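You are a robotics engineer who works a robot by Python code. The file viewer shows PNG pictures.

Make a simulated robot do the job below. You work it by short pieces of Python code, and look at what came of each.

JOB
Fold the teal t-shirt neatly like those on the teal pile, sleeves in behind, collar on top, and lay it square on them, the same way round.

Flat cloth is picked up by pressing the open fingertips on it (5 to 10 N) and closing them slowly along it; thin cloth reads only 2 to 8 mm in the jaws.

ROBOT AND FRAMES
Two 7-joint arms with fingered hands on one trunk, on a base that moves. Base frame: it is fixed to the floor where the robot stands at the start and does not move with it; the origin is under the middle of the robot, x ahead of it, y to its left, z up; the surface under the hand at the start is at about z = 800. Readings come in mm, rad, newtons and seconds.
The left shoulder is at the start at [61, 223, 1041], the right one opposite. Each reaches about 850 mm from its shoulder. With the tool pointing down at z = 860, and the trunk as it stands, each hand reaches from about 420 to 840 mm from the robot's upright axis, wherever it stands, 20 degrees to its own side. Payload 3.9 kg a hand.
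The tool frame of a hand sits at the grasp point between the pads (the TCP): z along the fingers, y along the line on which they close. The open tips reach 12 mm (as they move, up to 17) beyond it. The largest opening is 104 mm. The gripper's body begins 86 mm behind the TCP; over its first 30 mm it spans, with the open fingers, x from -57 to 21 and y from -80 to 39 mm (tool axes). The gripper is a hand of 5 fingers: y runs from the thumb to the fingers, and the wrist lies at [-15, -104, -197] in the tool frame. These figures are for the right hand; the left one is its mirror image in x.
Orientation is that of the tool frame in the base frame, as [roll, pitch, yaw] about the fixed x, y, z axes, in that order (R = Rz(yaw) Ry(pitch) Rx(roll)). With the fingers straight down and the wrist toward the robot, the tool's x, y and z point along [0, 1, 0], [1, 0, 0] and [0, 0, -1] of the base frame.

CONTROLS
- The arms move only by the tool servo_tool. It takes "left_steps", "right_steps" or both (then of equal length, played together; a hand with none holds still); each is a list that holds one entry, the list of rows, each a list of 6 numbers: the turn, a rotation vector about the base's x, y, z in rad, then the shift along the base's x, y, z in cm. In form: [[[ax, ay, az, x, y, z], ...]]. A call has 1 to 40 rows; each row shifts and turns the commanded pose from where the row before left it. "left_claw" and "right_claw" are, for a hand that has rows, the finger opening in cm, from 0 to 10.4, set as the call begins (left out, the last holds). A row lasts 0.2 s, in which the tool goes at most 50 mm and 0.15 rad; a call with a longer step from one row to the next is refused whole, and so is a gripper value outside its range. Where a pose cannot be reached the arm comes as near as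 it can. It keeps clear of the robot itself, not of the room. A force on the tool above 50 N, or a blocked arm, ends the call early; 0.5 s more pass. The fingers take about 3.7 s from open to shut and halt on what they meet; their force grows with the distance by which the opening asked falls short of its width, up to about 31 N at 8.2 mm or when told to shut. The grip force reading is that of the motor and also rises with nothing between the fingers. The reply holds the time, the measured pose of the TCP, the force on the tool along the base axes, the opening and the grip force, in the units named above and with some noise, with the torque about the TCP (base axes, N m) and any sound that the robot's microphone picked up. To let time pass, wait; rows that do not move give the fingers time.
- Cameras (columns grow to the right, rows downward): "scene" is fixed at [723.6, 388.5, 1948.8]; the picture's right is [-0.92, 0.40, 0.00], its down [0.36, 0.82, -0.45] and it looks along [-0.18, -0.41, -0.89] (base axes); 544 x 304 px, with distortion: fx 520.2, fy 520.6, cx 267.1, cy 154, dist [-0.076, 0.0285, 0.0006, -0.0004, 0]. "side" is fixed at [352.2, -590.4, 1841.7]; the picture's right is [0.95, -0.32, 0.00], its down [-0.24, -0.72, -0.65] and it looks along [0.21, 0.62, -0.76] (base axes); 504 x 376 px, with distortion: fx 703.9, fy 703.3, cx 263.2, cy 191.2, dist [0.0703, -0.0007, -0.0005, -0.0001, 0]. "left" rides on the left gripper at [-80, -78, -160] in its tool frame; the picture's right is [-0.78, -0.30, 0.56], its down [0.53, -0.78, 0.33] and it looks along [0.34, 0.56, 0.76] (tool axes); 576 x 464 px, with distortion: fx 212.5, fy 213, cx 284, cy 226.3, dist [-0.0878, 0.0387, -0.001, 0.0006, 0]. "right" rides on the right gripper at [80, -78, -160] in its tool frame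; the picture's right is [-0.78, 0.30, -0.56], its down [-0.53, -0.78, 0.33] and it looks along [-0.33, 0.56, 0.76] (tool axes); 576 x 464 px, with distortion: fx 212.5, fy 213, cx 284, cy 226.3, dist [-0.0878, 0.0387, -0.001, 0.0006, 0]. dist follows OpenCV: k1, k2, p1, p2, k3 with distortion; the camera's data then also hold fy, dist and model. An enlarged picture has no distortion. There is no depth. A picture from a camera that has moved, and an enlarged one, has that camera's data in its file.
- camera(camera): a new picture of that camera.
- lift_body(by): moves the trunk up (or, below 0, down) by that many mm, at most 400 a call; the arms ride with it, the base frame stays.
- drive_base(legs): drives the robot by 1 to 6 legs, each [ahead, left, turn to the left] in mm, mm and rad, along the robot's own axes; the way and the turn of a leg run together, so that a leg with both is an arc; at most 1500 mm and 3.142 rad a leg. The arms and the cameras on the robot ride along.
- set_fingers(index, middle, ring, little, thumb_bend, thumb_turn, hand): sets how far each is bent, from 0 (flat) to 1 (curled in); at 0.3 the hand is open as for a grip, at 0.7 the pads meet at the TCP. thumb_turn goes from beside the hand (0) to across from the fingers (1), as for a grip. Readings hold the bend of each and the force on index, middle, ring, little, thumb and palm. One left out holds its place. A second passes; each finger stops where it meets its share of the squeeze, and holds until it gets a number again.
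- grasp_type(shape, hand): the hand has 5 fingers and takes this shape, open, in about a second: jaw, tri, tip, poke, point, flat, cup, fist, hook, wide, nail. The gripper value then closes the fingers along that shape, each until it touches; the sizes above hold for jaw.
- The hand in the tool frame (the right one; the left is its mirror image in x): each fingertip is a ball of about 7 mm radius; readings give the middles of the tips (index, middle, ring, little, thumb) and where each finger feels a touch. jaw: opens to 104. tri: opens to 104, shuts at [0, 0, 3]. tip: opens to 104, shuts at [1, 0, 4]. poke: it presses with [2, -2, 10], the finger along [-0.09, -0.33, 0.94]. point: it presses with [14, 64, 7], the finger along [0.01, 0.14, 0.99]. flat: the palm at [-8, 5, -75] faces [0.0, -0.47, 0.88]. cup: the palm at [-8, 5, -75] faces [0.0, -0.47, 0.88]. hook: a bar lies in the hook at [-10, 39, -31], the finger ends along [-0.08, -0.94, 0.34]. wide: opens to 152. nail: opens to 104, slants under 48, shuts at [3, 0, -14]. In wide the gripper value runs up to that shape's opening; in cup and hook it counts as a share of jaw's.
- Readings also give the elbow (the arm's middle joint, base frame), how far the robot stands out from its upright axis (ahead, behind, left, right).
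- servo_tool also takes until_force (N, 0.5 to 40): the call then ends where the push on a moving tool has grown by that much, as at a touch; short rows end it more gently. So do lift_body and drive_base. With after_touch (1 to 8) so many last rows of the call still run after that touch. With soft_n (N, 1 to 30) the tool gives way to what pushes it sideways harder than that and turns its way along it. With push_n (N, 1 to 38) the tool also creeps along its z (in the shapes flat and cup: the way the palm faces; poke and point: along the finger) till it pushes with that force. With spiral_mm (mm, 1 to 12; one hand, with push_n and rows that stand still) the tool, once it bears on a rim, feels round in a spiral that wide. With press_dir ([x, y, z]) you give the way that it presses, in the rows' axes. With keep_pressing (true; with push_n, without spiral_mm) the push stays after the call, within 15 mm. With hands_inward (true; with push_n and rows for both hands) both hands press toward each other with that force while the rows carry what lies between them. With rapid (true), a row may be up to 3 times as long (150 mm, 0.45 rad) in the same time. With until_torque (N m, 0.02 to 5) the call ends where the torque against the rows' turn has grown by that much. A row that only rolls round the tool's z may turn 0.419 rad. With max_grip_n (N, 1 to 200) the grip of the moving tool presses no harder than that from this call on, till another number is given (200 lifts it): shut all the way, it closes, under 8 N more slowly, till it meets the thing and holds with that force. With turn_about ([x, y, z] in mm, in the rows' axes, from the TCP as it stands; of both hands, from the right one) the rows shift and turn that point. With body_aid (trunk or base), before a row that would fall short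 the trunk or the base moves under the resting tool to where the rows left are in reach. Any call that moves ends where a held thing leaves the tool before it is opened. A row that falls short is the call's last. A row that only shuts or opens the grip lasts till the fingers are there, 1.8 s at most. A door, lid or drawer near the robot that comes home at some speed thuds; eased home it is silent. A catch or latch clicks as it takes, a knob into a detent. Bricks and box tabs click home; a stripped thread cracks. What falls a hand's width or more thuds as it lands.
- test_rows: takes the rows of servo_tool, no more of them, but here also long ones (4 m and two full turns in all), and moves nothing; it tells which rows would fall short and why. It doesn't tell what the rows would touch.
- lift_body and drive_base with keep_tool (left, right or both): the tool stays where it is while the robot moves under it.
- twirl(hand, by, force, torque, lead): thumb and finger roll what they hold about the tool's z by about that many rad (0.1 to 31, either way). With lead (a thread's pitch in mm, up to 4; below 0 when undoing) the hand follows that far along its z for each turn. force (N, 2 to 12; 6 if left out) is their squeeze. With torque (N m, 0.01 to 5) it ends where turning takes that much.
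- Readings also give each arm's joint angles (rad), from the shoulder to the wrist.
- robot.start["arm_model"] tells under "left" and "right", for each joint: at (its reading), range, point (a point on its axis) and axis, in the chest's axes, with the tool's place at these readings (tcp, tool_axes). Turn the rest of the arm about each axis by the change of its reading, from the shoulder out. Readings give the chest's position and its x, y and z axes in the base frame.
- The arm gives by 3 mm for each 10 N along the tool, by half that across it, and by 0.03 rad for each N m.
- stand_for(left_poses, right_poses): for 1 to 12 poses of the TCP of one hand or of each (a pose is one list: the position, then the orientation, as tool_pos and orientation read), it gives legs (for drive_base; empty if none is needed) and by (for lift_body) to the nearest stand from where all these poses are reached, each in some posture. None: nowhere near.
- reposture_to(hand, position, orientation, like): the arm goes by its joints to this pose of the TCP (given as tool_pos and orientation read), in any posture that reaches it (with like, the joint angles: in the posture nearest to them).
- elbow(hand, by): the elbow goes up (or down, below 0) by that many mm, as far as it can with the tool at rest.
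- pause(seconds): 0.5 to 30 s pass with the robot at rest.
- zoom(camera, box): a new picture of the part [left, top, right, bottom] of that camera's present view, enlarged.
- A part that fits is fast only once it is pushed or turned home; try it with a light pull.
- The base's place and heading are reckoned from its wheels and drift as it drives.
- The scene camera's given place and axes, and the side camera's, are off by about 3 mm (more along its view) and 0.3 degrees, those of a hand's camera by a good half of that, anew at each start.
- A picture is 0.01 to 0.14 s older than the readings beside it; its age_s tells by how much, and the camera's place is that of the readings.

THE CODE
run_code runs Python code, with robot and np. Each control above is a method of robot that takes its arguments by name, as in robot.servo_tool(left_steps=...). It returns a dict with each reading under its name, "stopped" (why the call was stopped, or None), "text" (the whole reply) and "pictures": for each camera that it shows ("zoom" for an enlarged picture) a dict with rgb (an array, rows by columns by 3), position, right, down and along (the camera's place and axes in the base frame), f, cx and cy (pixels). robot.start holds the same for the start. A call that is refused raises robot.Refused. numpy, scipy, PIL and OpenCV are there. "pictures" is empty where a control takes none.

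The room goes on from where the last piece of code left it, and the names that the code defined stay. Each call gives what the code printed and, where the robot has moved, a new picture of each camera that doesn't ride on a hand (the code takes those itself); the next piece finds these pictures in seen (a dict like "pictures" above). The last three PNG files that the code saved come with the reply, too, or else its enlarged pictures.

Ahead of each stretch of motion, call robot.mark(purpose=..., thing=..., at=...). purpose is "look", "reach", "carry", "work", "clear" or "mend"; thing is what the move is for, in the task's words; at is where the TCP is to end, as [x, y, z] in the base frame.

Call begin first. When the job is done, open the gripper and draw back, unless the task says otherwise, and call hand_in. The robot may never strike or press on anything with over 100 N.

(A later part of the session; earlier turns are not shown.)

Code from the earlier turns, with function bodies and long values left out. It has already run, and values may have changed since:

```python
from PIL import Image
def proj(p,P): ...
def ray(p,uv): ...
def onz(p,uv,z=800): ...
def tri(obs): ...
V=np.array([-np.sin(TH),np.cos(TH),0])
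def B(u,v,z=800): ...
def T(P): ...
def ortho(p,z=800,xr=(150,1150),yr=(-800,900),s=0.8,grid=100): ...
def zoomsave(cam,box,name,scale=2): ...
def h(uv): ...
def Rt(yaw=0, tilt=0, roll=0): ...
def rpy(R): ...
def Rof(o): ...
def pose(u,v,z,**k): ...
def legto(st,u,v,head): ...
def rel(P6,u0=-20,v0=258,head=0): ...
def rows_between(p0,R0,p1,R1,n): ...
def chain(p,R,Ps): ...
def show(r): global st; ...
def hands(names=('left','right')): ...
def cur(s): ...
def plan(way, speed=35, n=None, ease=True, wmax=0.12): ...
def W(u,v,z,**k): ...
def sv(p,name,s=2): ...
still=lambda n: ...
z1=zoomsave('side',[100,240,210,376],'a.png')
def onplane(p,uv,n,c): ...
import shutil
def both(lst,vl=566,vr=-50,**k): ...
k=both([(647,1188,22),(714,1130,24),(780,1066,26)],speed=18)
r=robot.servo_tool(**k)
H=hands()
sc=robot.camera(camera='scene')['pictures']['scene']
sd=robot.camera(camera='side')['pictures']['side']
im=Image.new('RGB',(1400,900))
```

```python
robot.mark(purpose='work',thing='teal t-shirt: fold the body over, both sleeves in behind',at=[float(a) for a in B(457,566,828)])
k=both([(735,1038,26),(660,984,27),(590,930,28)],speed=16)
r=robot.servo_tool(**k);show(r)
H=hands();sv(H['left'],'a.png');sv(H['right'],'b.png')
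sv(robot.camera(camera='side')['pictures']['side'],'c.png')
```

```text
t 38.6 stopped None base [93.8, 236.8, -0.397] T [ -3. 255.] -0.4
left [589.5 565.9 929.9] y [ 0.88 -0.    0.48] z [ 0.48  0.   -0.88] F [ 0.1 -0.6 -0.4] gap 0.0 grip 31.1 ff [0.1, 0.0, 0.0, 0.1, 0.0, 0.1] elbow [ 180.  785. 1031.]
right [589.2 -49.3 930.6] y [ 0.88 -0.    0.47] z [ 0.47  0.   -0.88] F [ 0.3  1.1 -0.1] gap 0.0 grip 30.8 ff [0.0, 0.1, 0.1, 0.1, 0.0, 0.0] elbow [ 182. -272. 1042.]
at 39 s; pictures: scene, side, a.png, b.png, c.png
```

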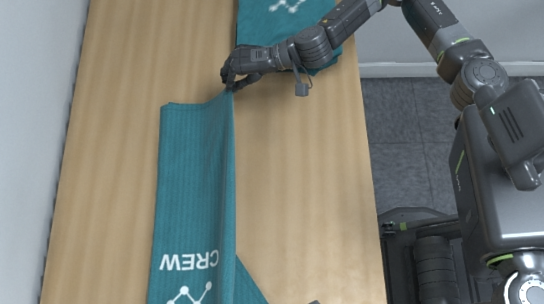

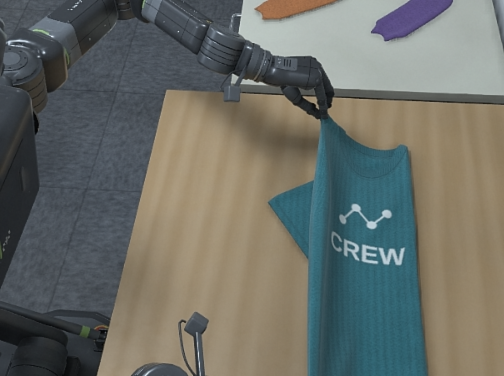

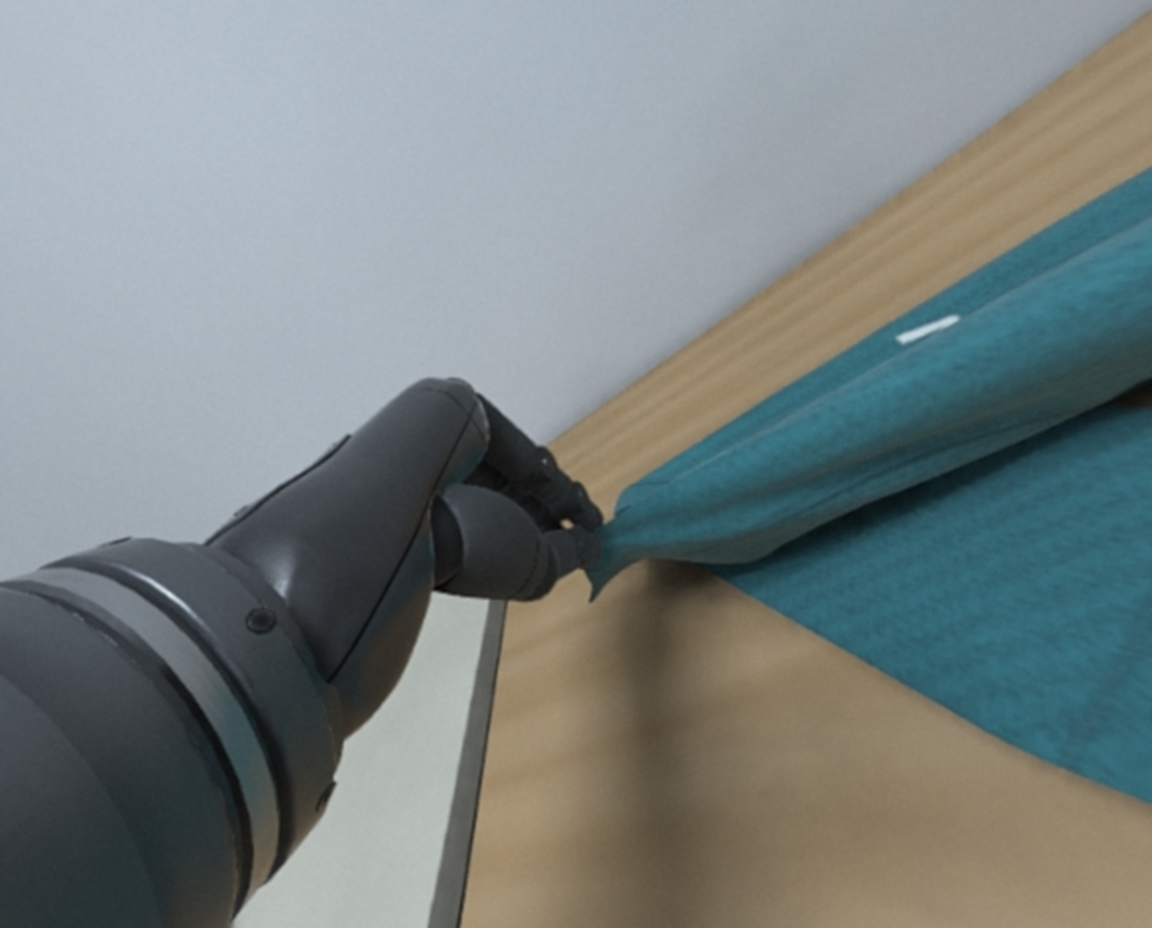

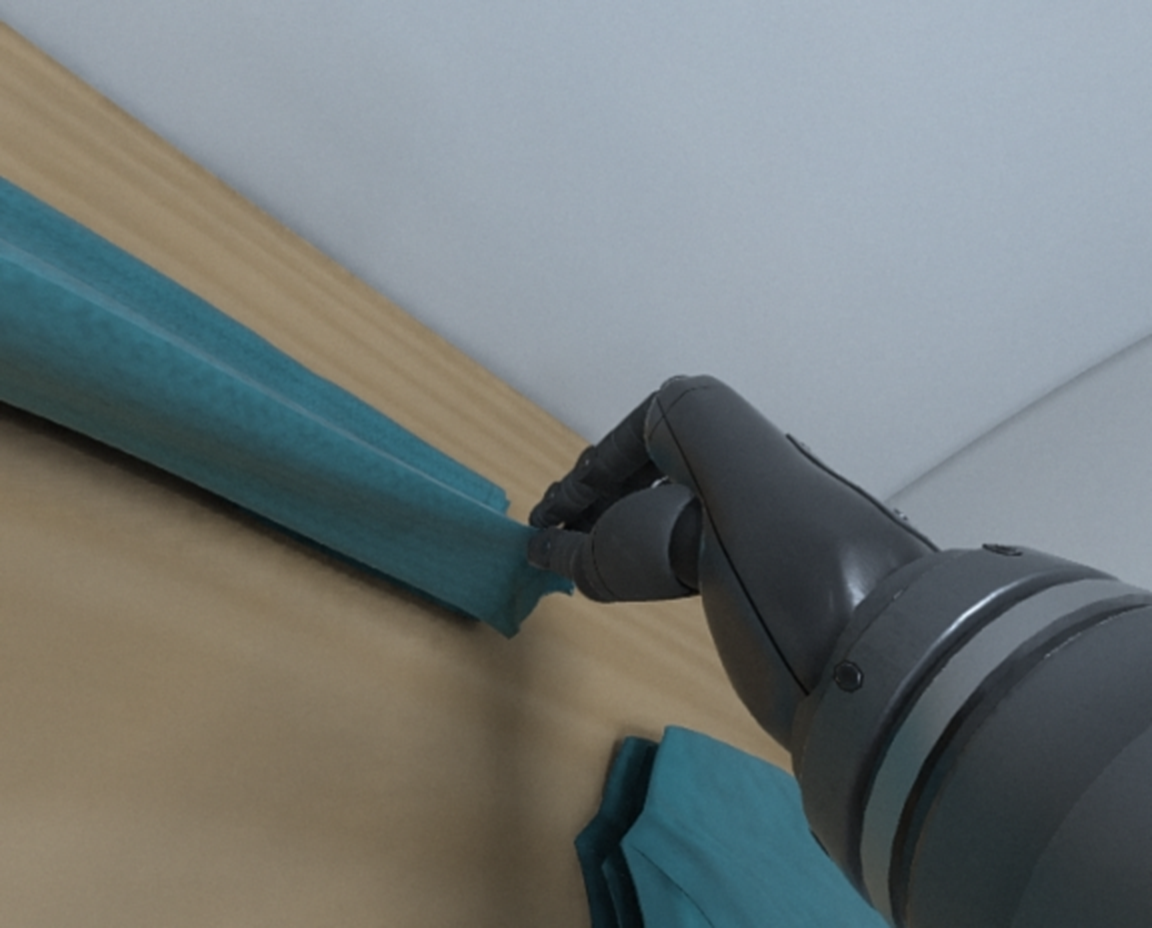

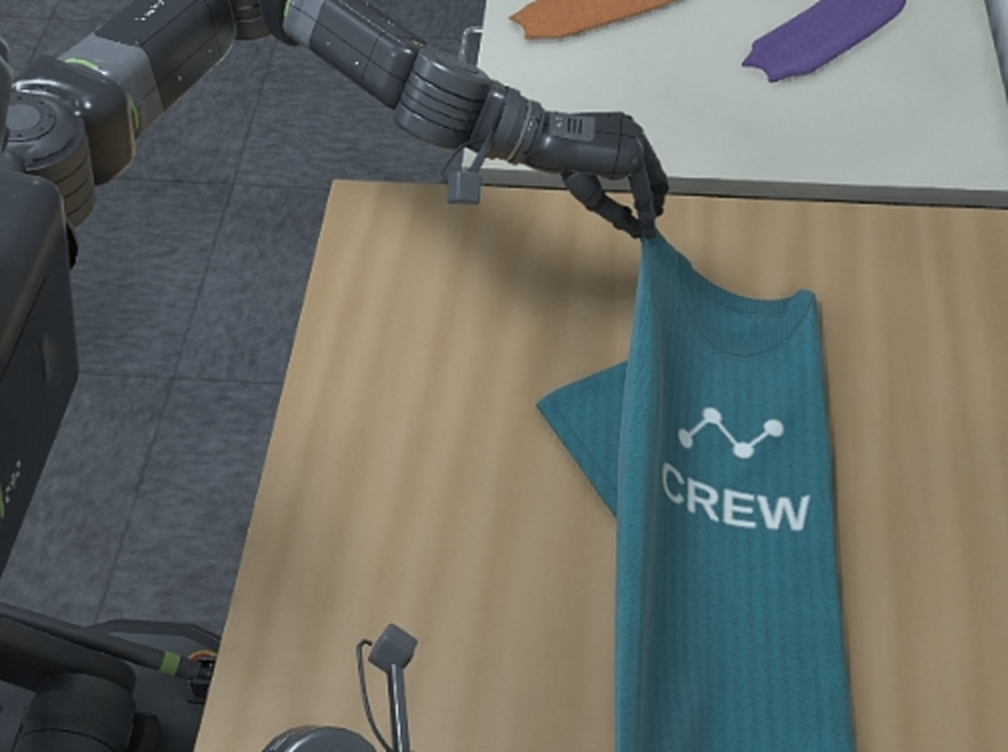

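```python
sc=robot.camera(camera='scene')['pictures']['scene'];sd=robot.camera(camera='side')['pictures']['side']
def strip(z=812,xr=(380,830),name='a.png',s=1.6):
    sc=robot.camera(camera='scene')['pictures']['scene'];sd=robot.camera(camera='side')['pictures']['side']
    a=ortho(sc,z=z,xr=xr,yr=(-150,680),s=s,grid=50);b=ortho(sd,z=z,xr=xr,yr=(-150,680),s=s,grid=50)
    a.save('a.png');b.save('b.png')
strip()
z5=zoomsave('scene',[140,60,280,140],'c.png')
```

```text
at 39 s; pictures: a.png, b.png, c.png
```

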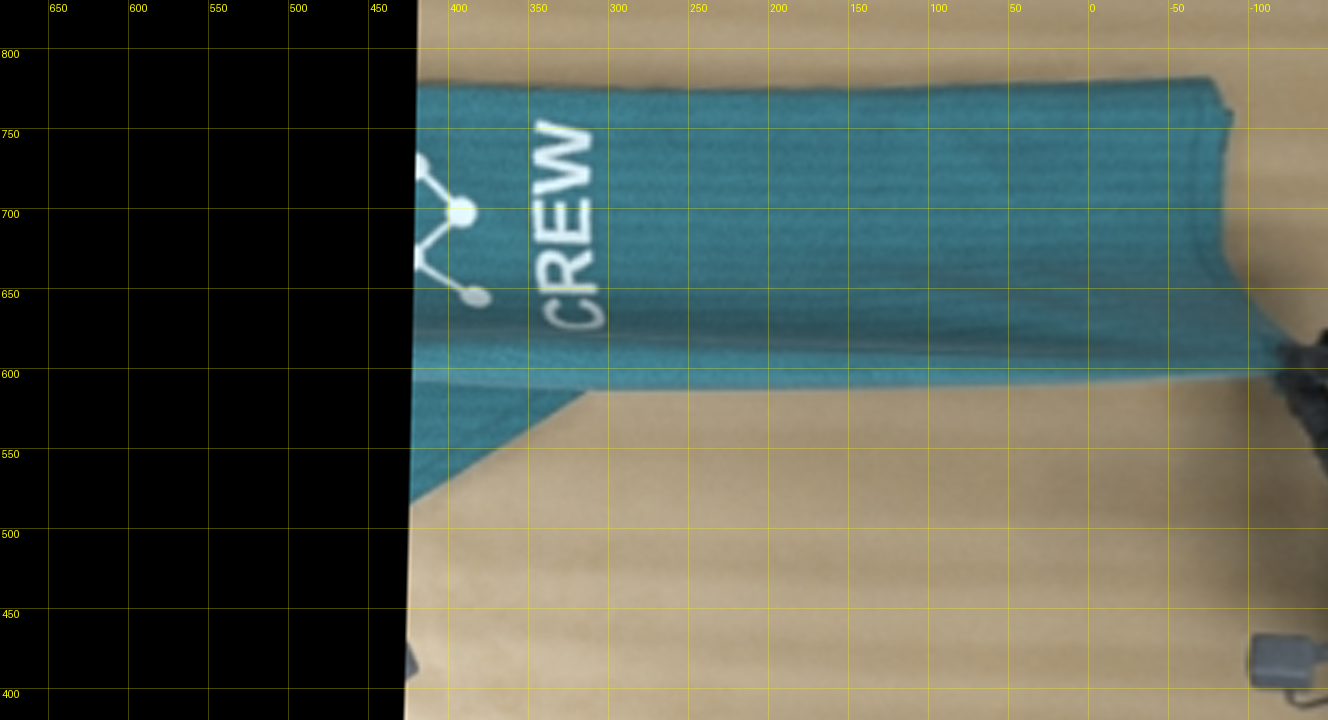

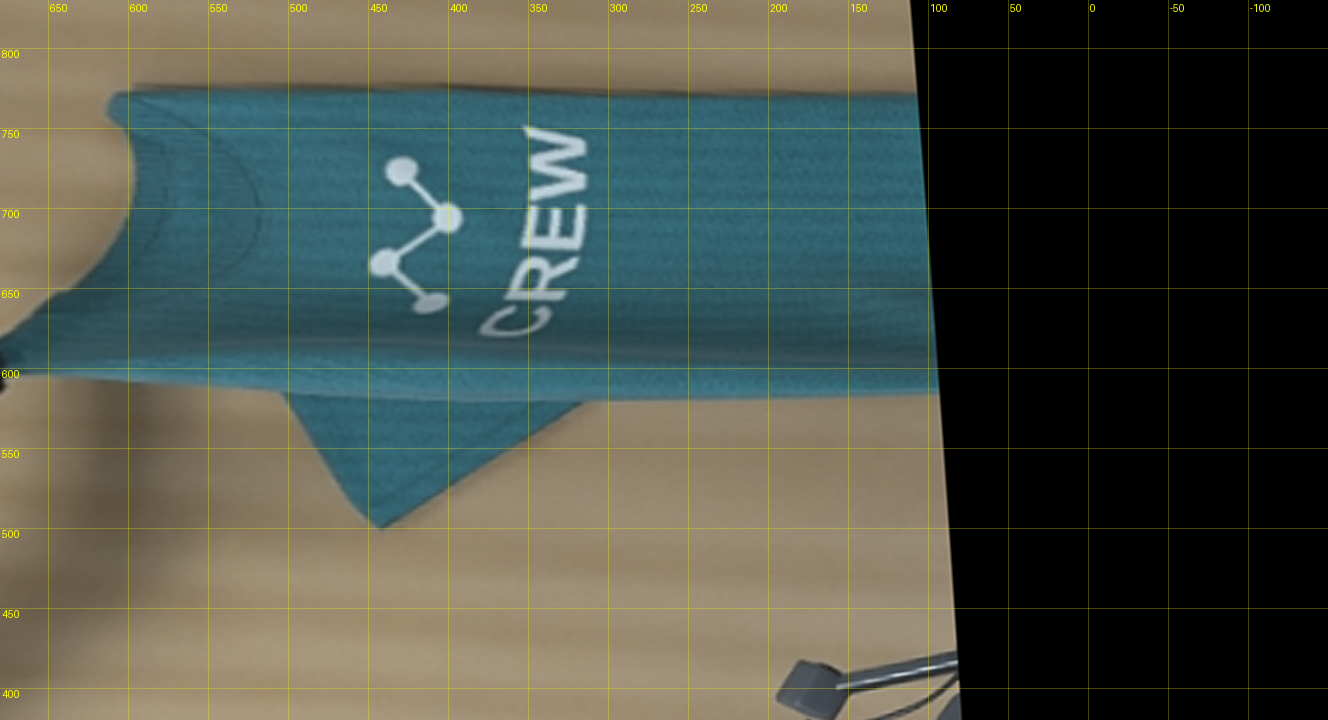

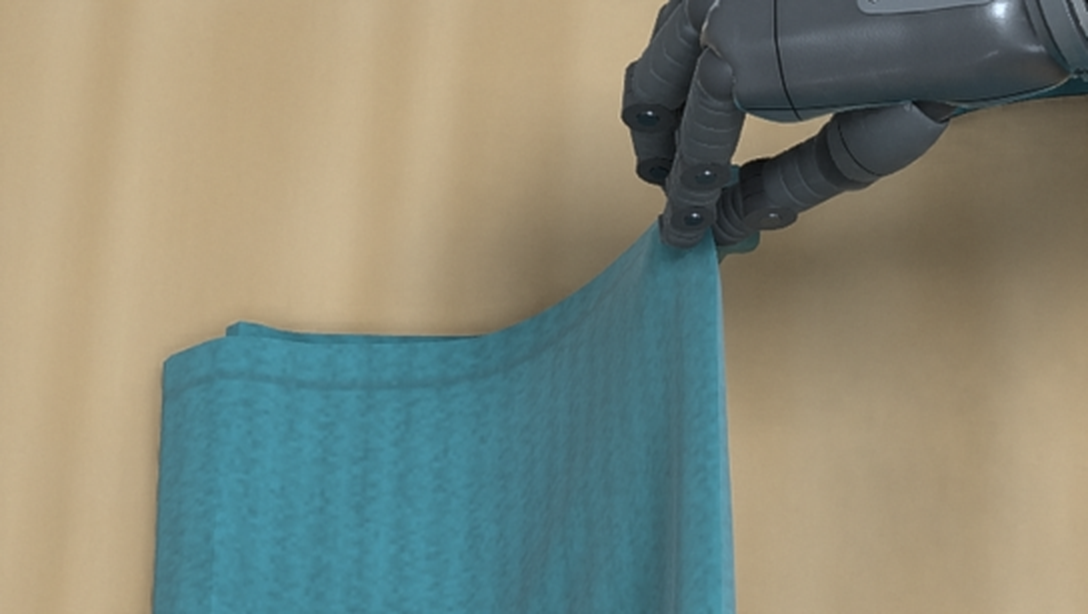

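```python
k=both([(535,892,28),(490,856,28),(462,832,28)],speed=14)
r=robot.servo_tool(**k);show(r)
strip()
H=hands();im=Image.new('RGB',(1152,464));im.paste(Image.fromarray(H['left']['rgb']),(0,0));im.paste(Image.fromarray(H['right']['rgb']),(576,0));im.resize((1536,619),Image.LANCZOS).save('c.png')
```

```text
t 43.1 stopped None base [93.8, 236.8, -0.397] T [ -3. 255.] -0.4
left [462.6 566.  832.4] y [ 0.88 -0.    0.47] z [ 0.47  0.   -0.88] F [ 0.5 -0.4  0.1] gap 0.0 grip 30.8 ff [0.1, 0.1, 0.0, 0.1, 0.0, 0.1] elbow [  88.  806. 1032.]
right [462.3 -50.1 832. ] y [0.88 0.   0.47] z [ 0.47 -0.01 -0.88] F [0.3 0.6 0.3] gap 0.0 grip 31.1 ff [0.1, 0.0, 0.0, 0.0, 0.1, 0.0] elbow [  93. -294. 1029.]
at 43 s; pictures: scene, side, a.png, b.png, c.png
```

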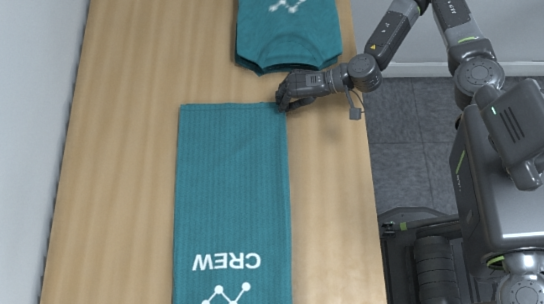

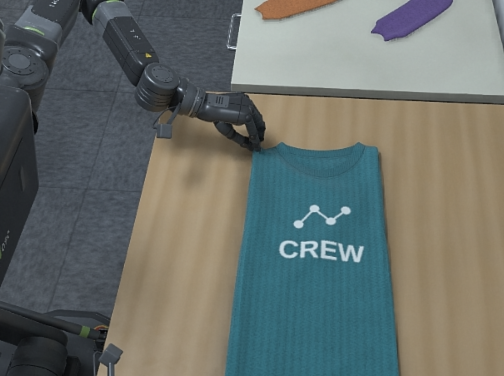

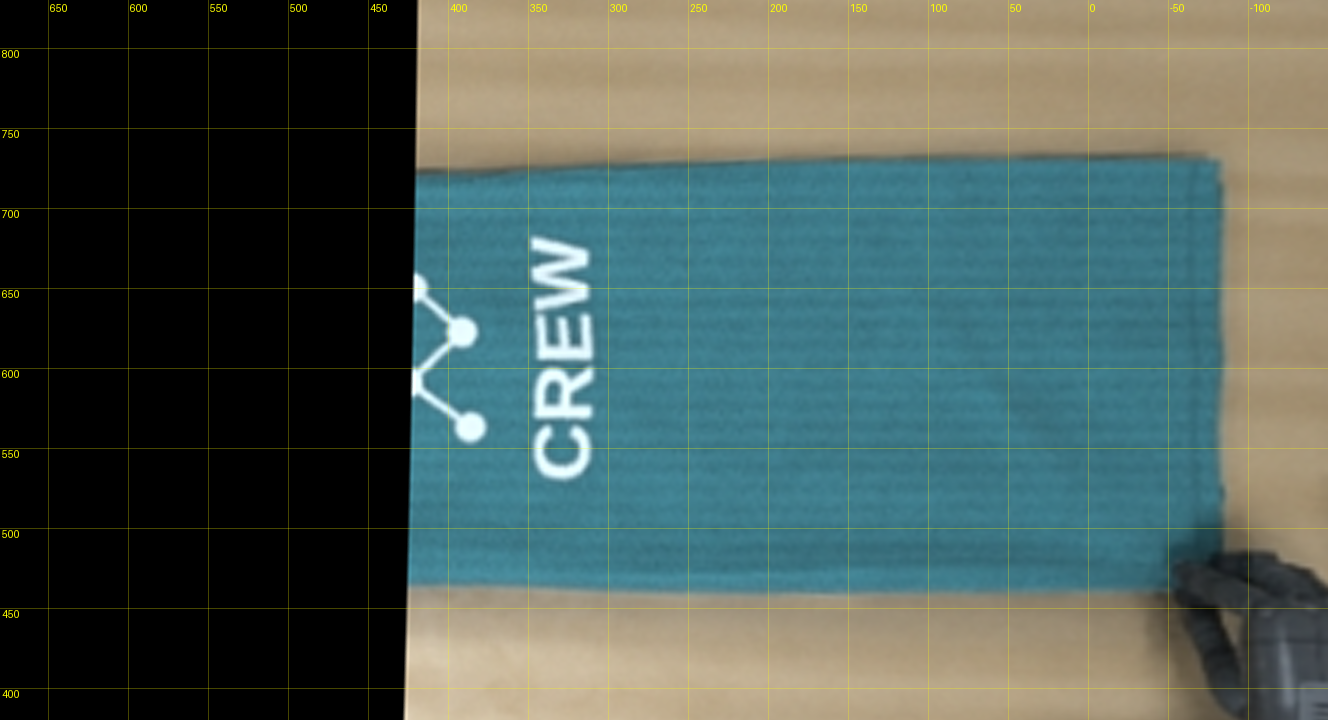

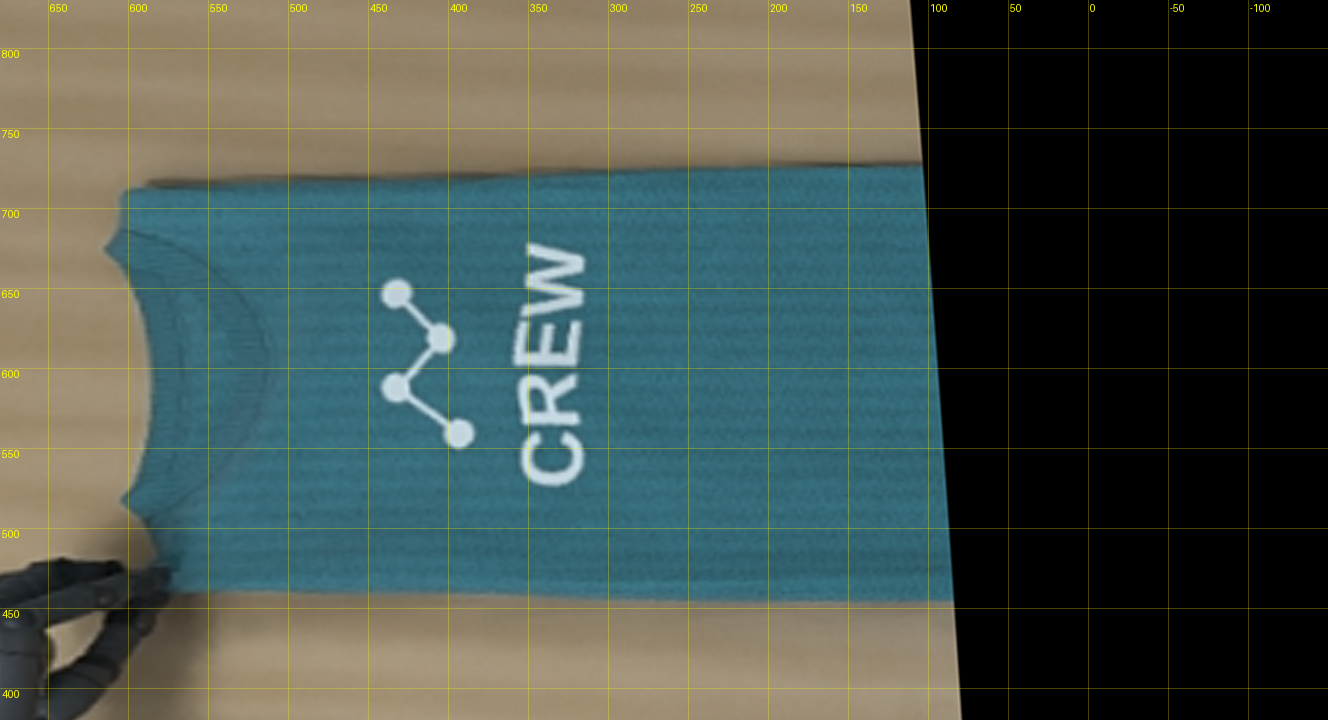

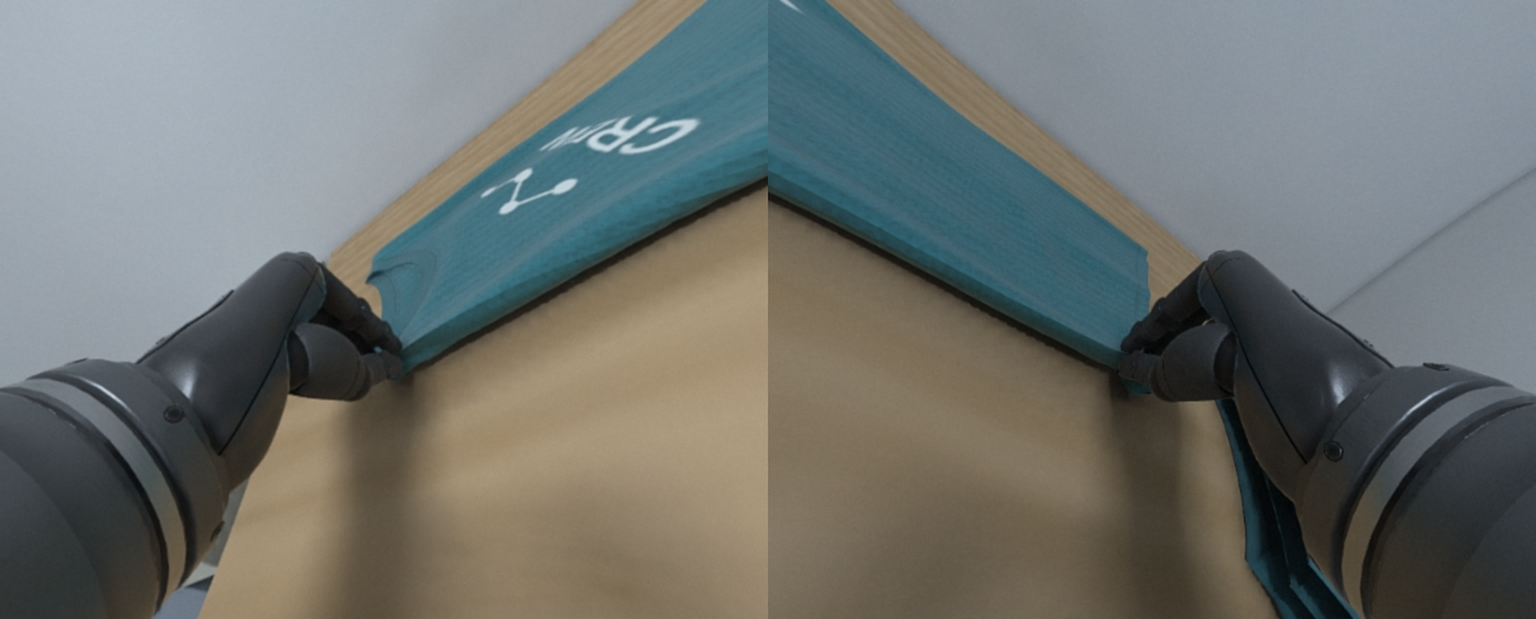

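```python
robot.mark(purpose='mend',thing='teal t-shirt: widen the far fold at the collar end',at=[float(a) for a in B(415,566,828)])
k=plan({'left':[W(488,564,885,tilt=28),W(515,560,945,tilt=28),W(485,561,950,tilt=28)],
        'right':[W(468,-50,850,tilt=28),W(474,-50,868,tilt=28),W(460,-50,870,tilt=28)]},speed=16)
r=robot.servo_tool(**k);show(r)
strip()
H=hands()
def two(name='c.png'):
    im=Image.new('RGB',(1152,464));im.paste(Image.fromarray(H['left']['rgb']),(0,0));im.paste(Image.fromarray(H['right']['rgb']),(576,0));im.resize((1728,696),Image.LANCZOS).save(name)
two()
```

```text
t 45.9 stopped None base [93.8, 236.8, -0.397] T [ -3. 255.] -0.4
left [485.1 561.  949.9] y [0.88 0.   0.47] z [ 0.47 -0.   -0.88] F [ 0.5 -1.1 -0.4] gap 0.0 grip 30.5 ff [0.0, 0.0, 0.1, 0.1, 0.1, 0.0] elbow [ 103.  804. 1041.]
right [459.9 -50.3 870.1] y [0.88 0.01 0.47] z [ 0.47  0.   -0.88] F [0.4 0.9 0.1] gap 0.0 grip 30.7 ff [0.1, 0.1, 0.0, 0.1, 0.0, 0.1] elbow [  81. -295. 1037.]
at 46 s; pictures: scene, side, a.png, b.png, c.png
```

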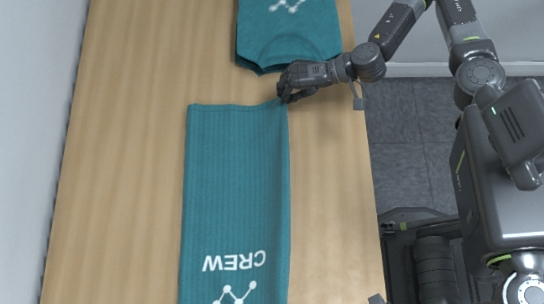

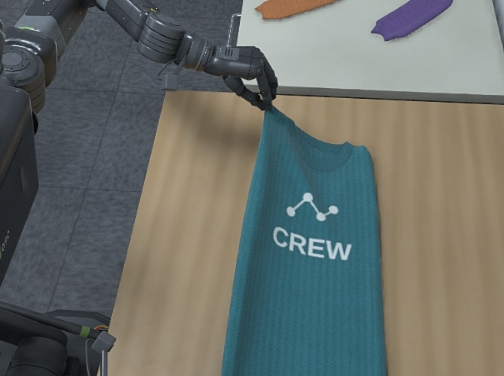

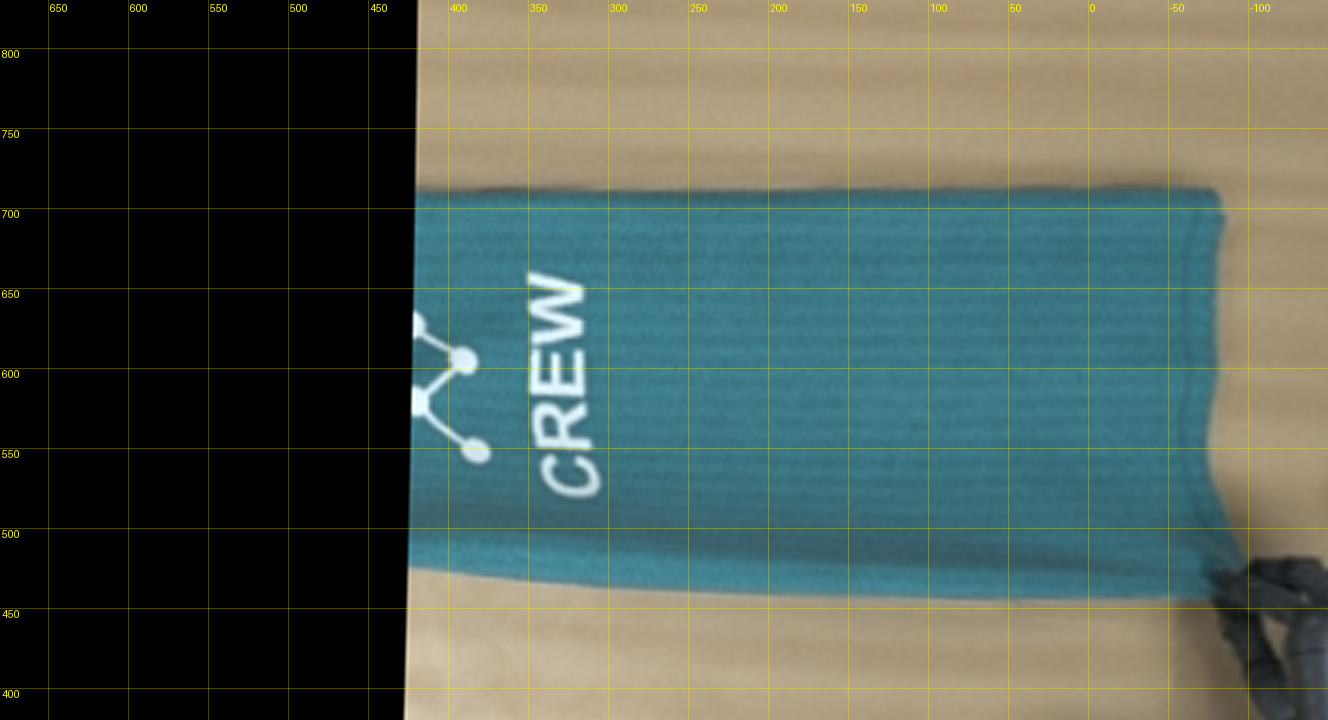

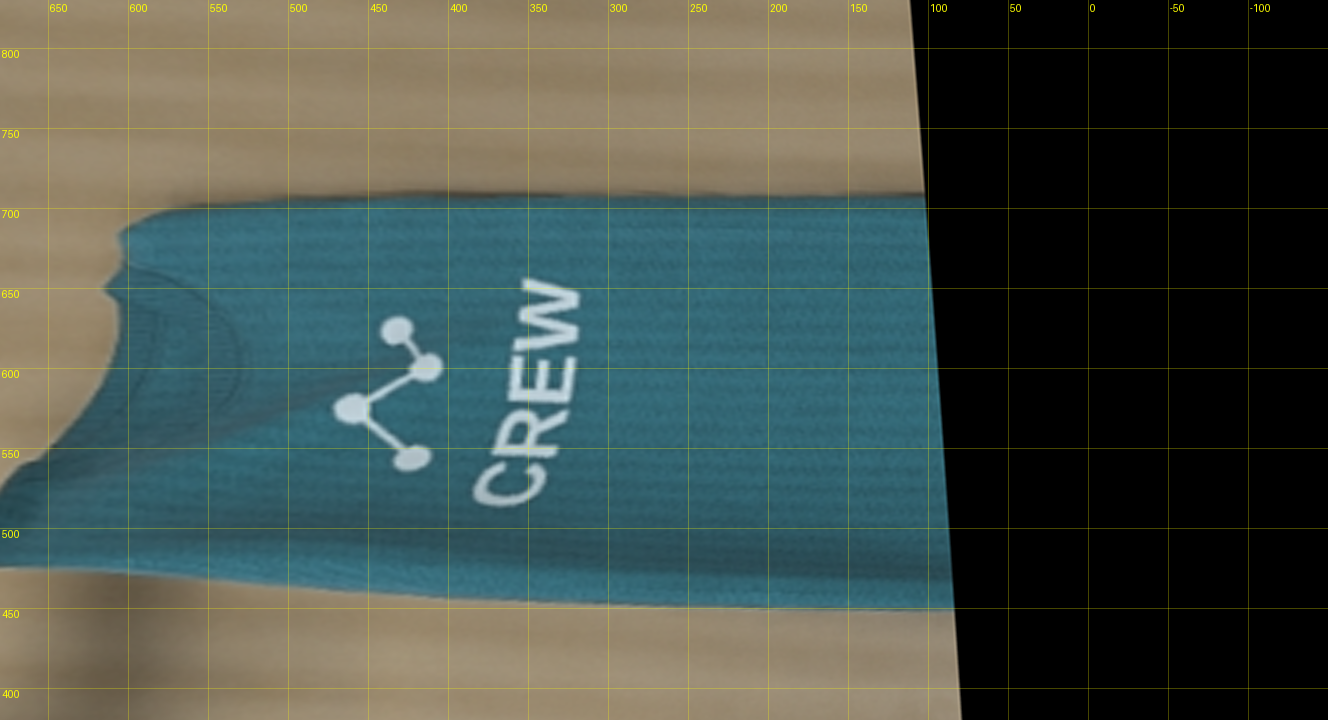

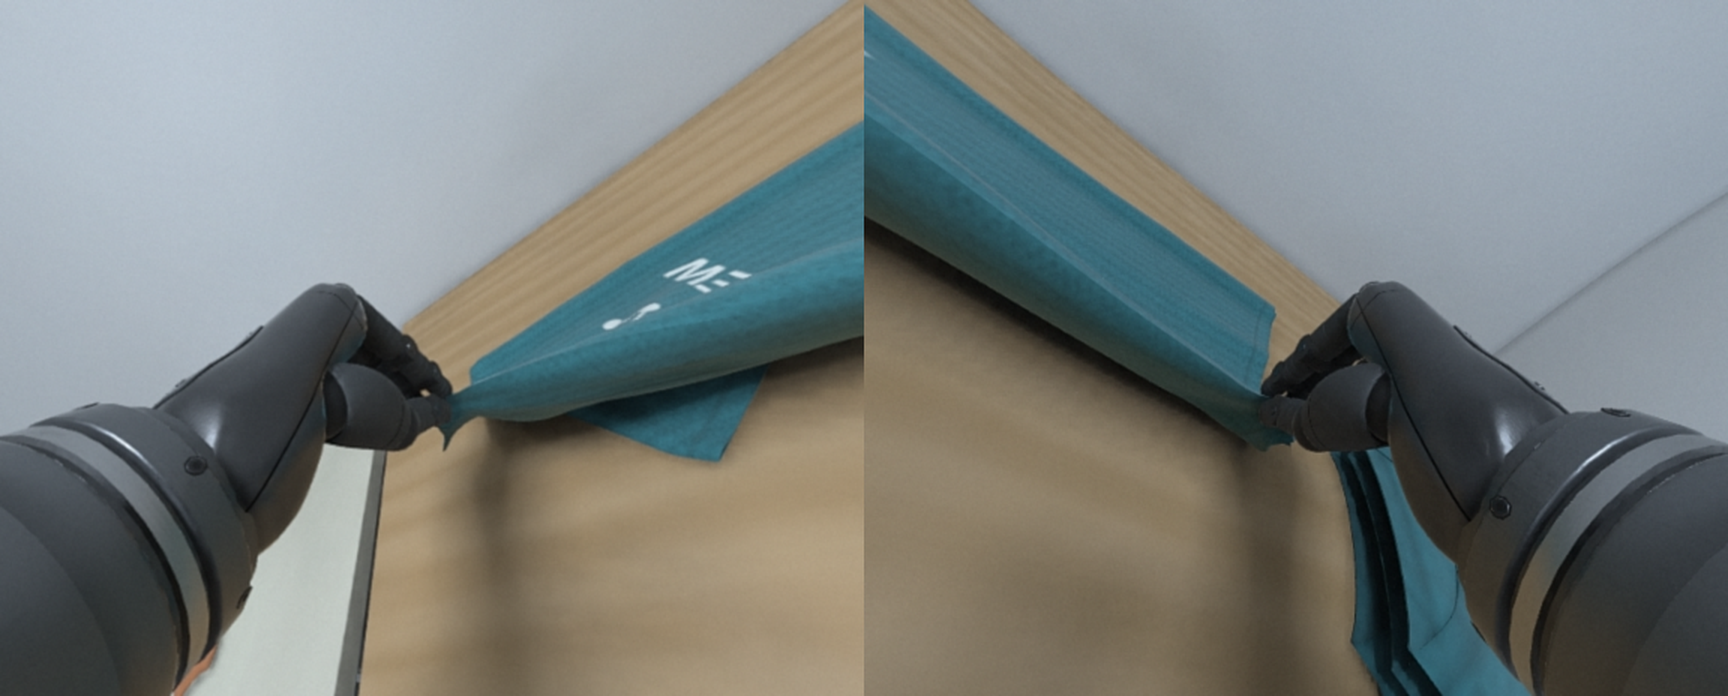

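```python
print('lower sleeve tip',T(onz(H['left'],(720/1.5,461/1.5),802)).round())
z6=zoomsave('side',[250,90,400,250],'a.png')
z7=zoomsave('left',[280,180,576,330],'b.png')
z8=zoomsave('right',[100,140,320,320],'c.png')
```

```text
lower sleeve tip [467. 439. 802.]
at 46 s; pictures: a.png, b.png, c.png
```

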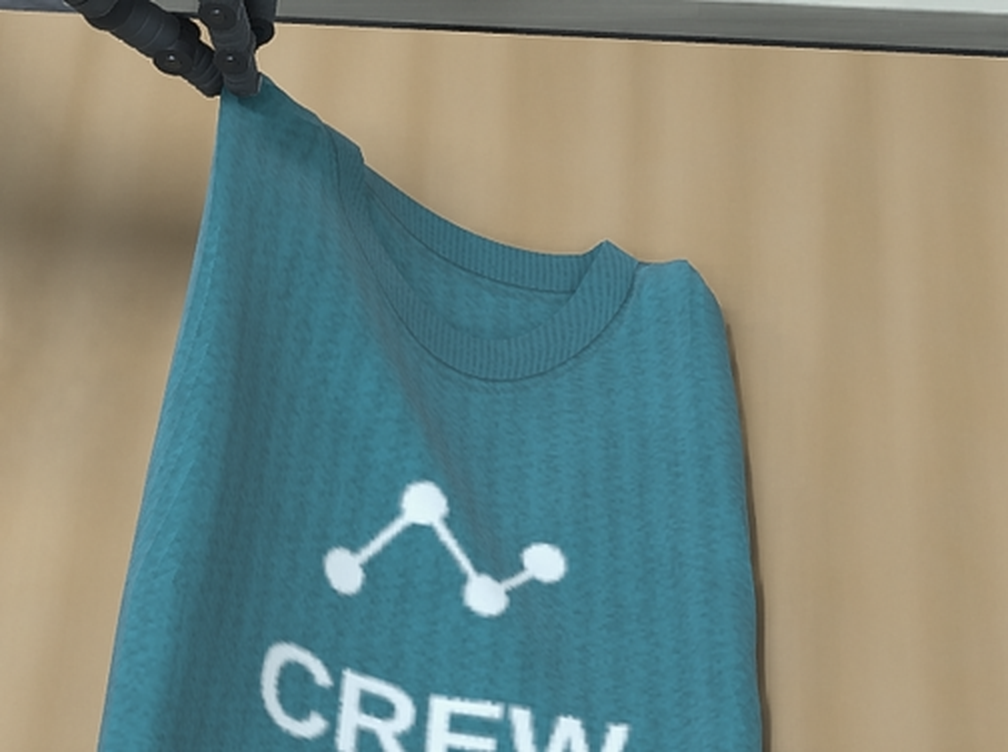

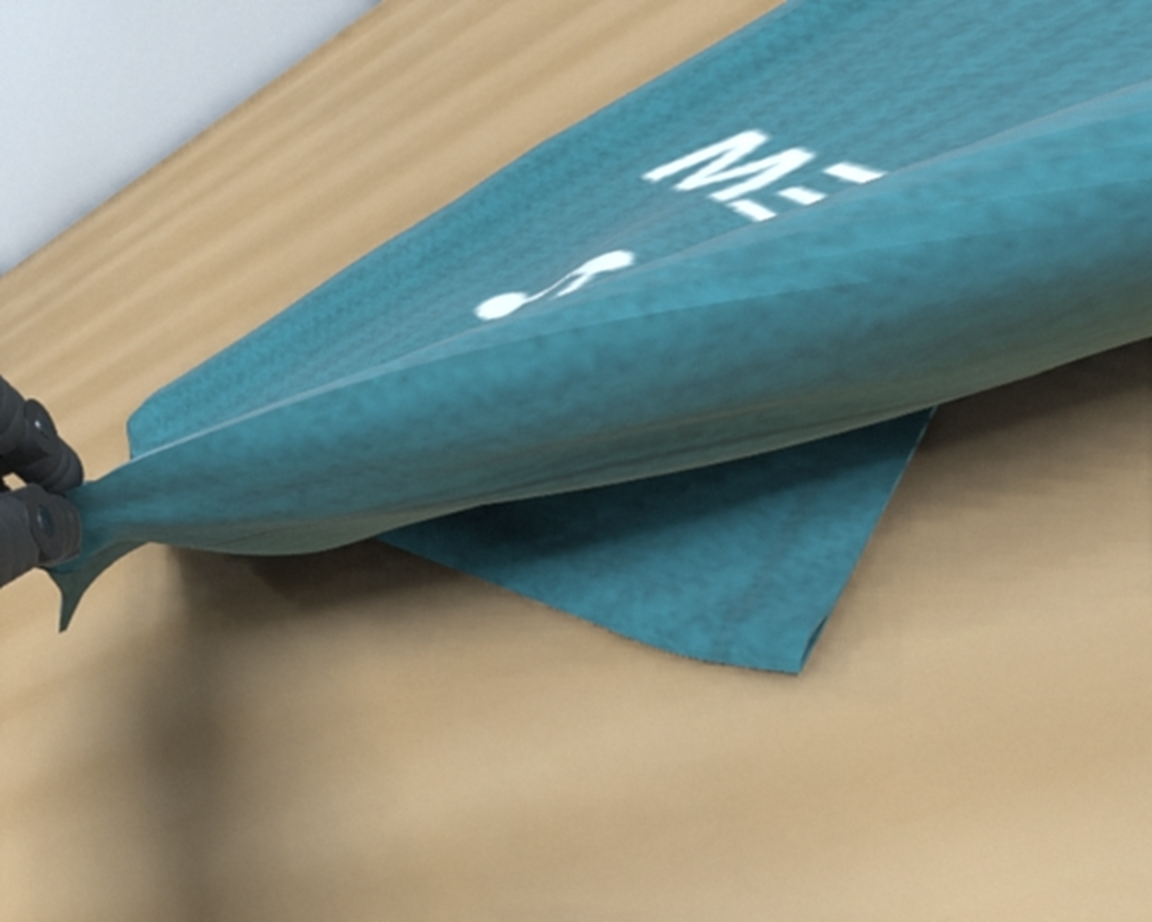

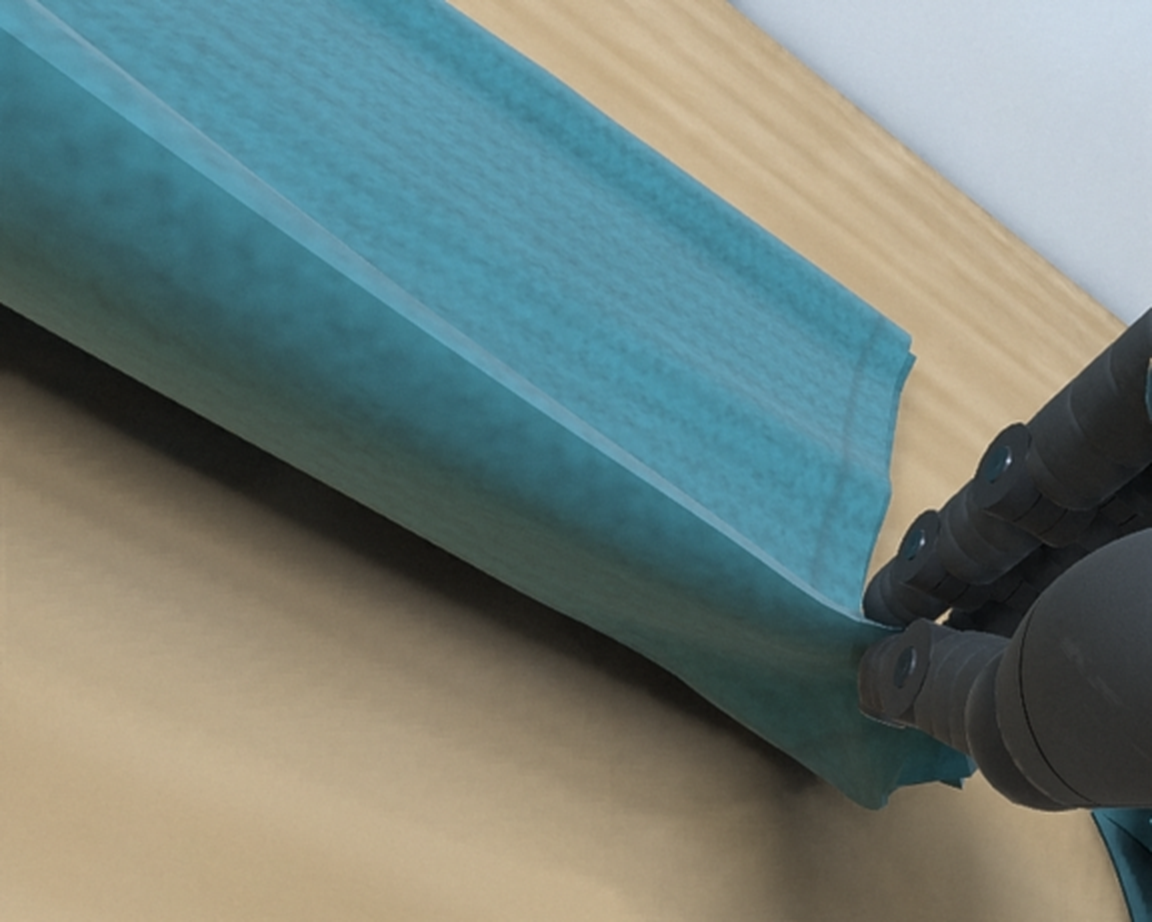

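```python
k=plan({'left':[W(462,561,955,tilt=28),W(436,564,890,tilt=28),W(417,566,830,tilt=28)],
        'right':[W(454,-50,870,tilt=28),W(440,-50,850,tilt=28),W(428,-50,828,tilt=28)]},speed=14)
r=robot.servo_tool(**k);show(r)
strip();H=hands();two()
```

```text
t 47.7 stopped None base [93.8, 236.8, -0.397] T [ -3. 255.] -0.4
left [457.  561.8 951.2] y [ 0.88 -0.    0.47] z [ 0.47  0.   -0.88] F [ 0.5 -1.1 -0.4] gap 0.0 grip 30.9 ff [0.0, 0.1, 0.0, 0.0, 0.0, 0.0] elbow [  77.  806. 1047.]
right [452.8 -50.6 867.8] y [ 0.88 -0.    0.47] z [ 0.47  0.   -0.88] F [0.4 0.8 0.1] gap 0.0 grip 31.1 ff [0.0, 0.0, 0.0, 0.0, 0.0, 0.0] elbow [  76. -295. 1038.]
at 48 s; pictures: scene, side, a.png, b.png, c.png
```

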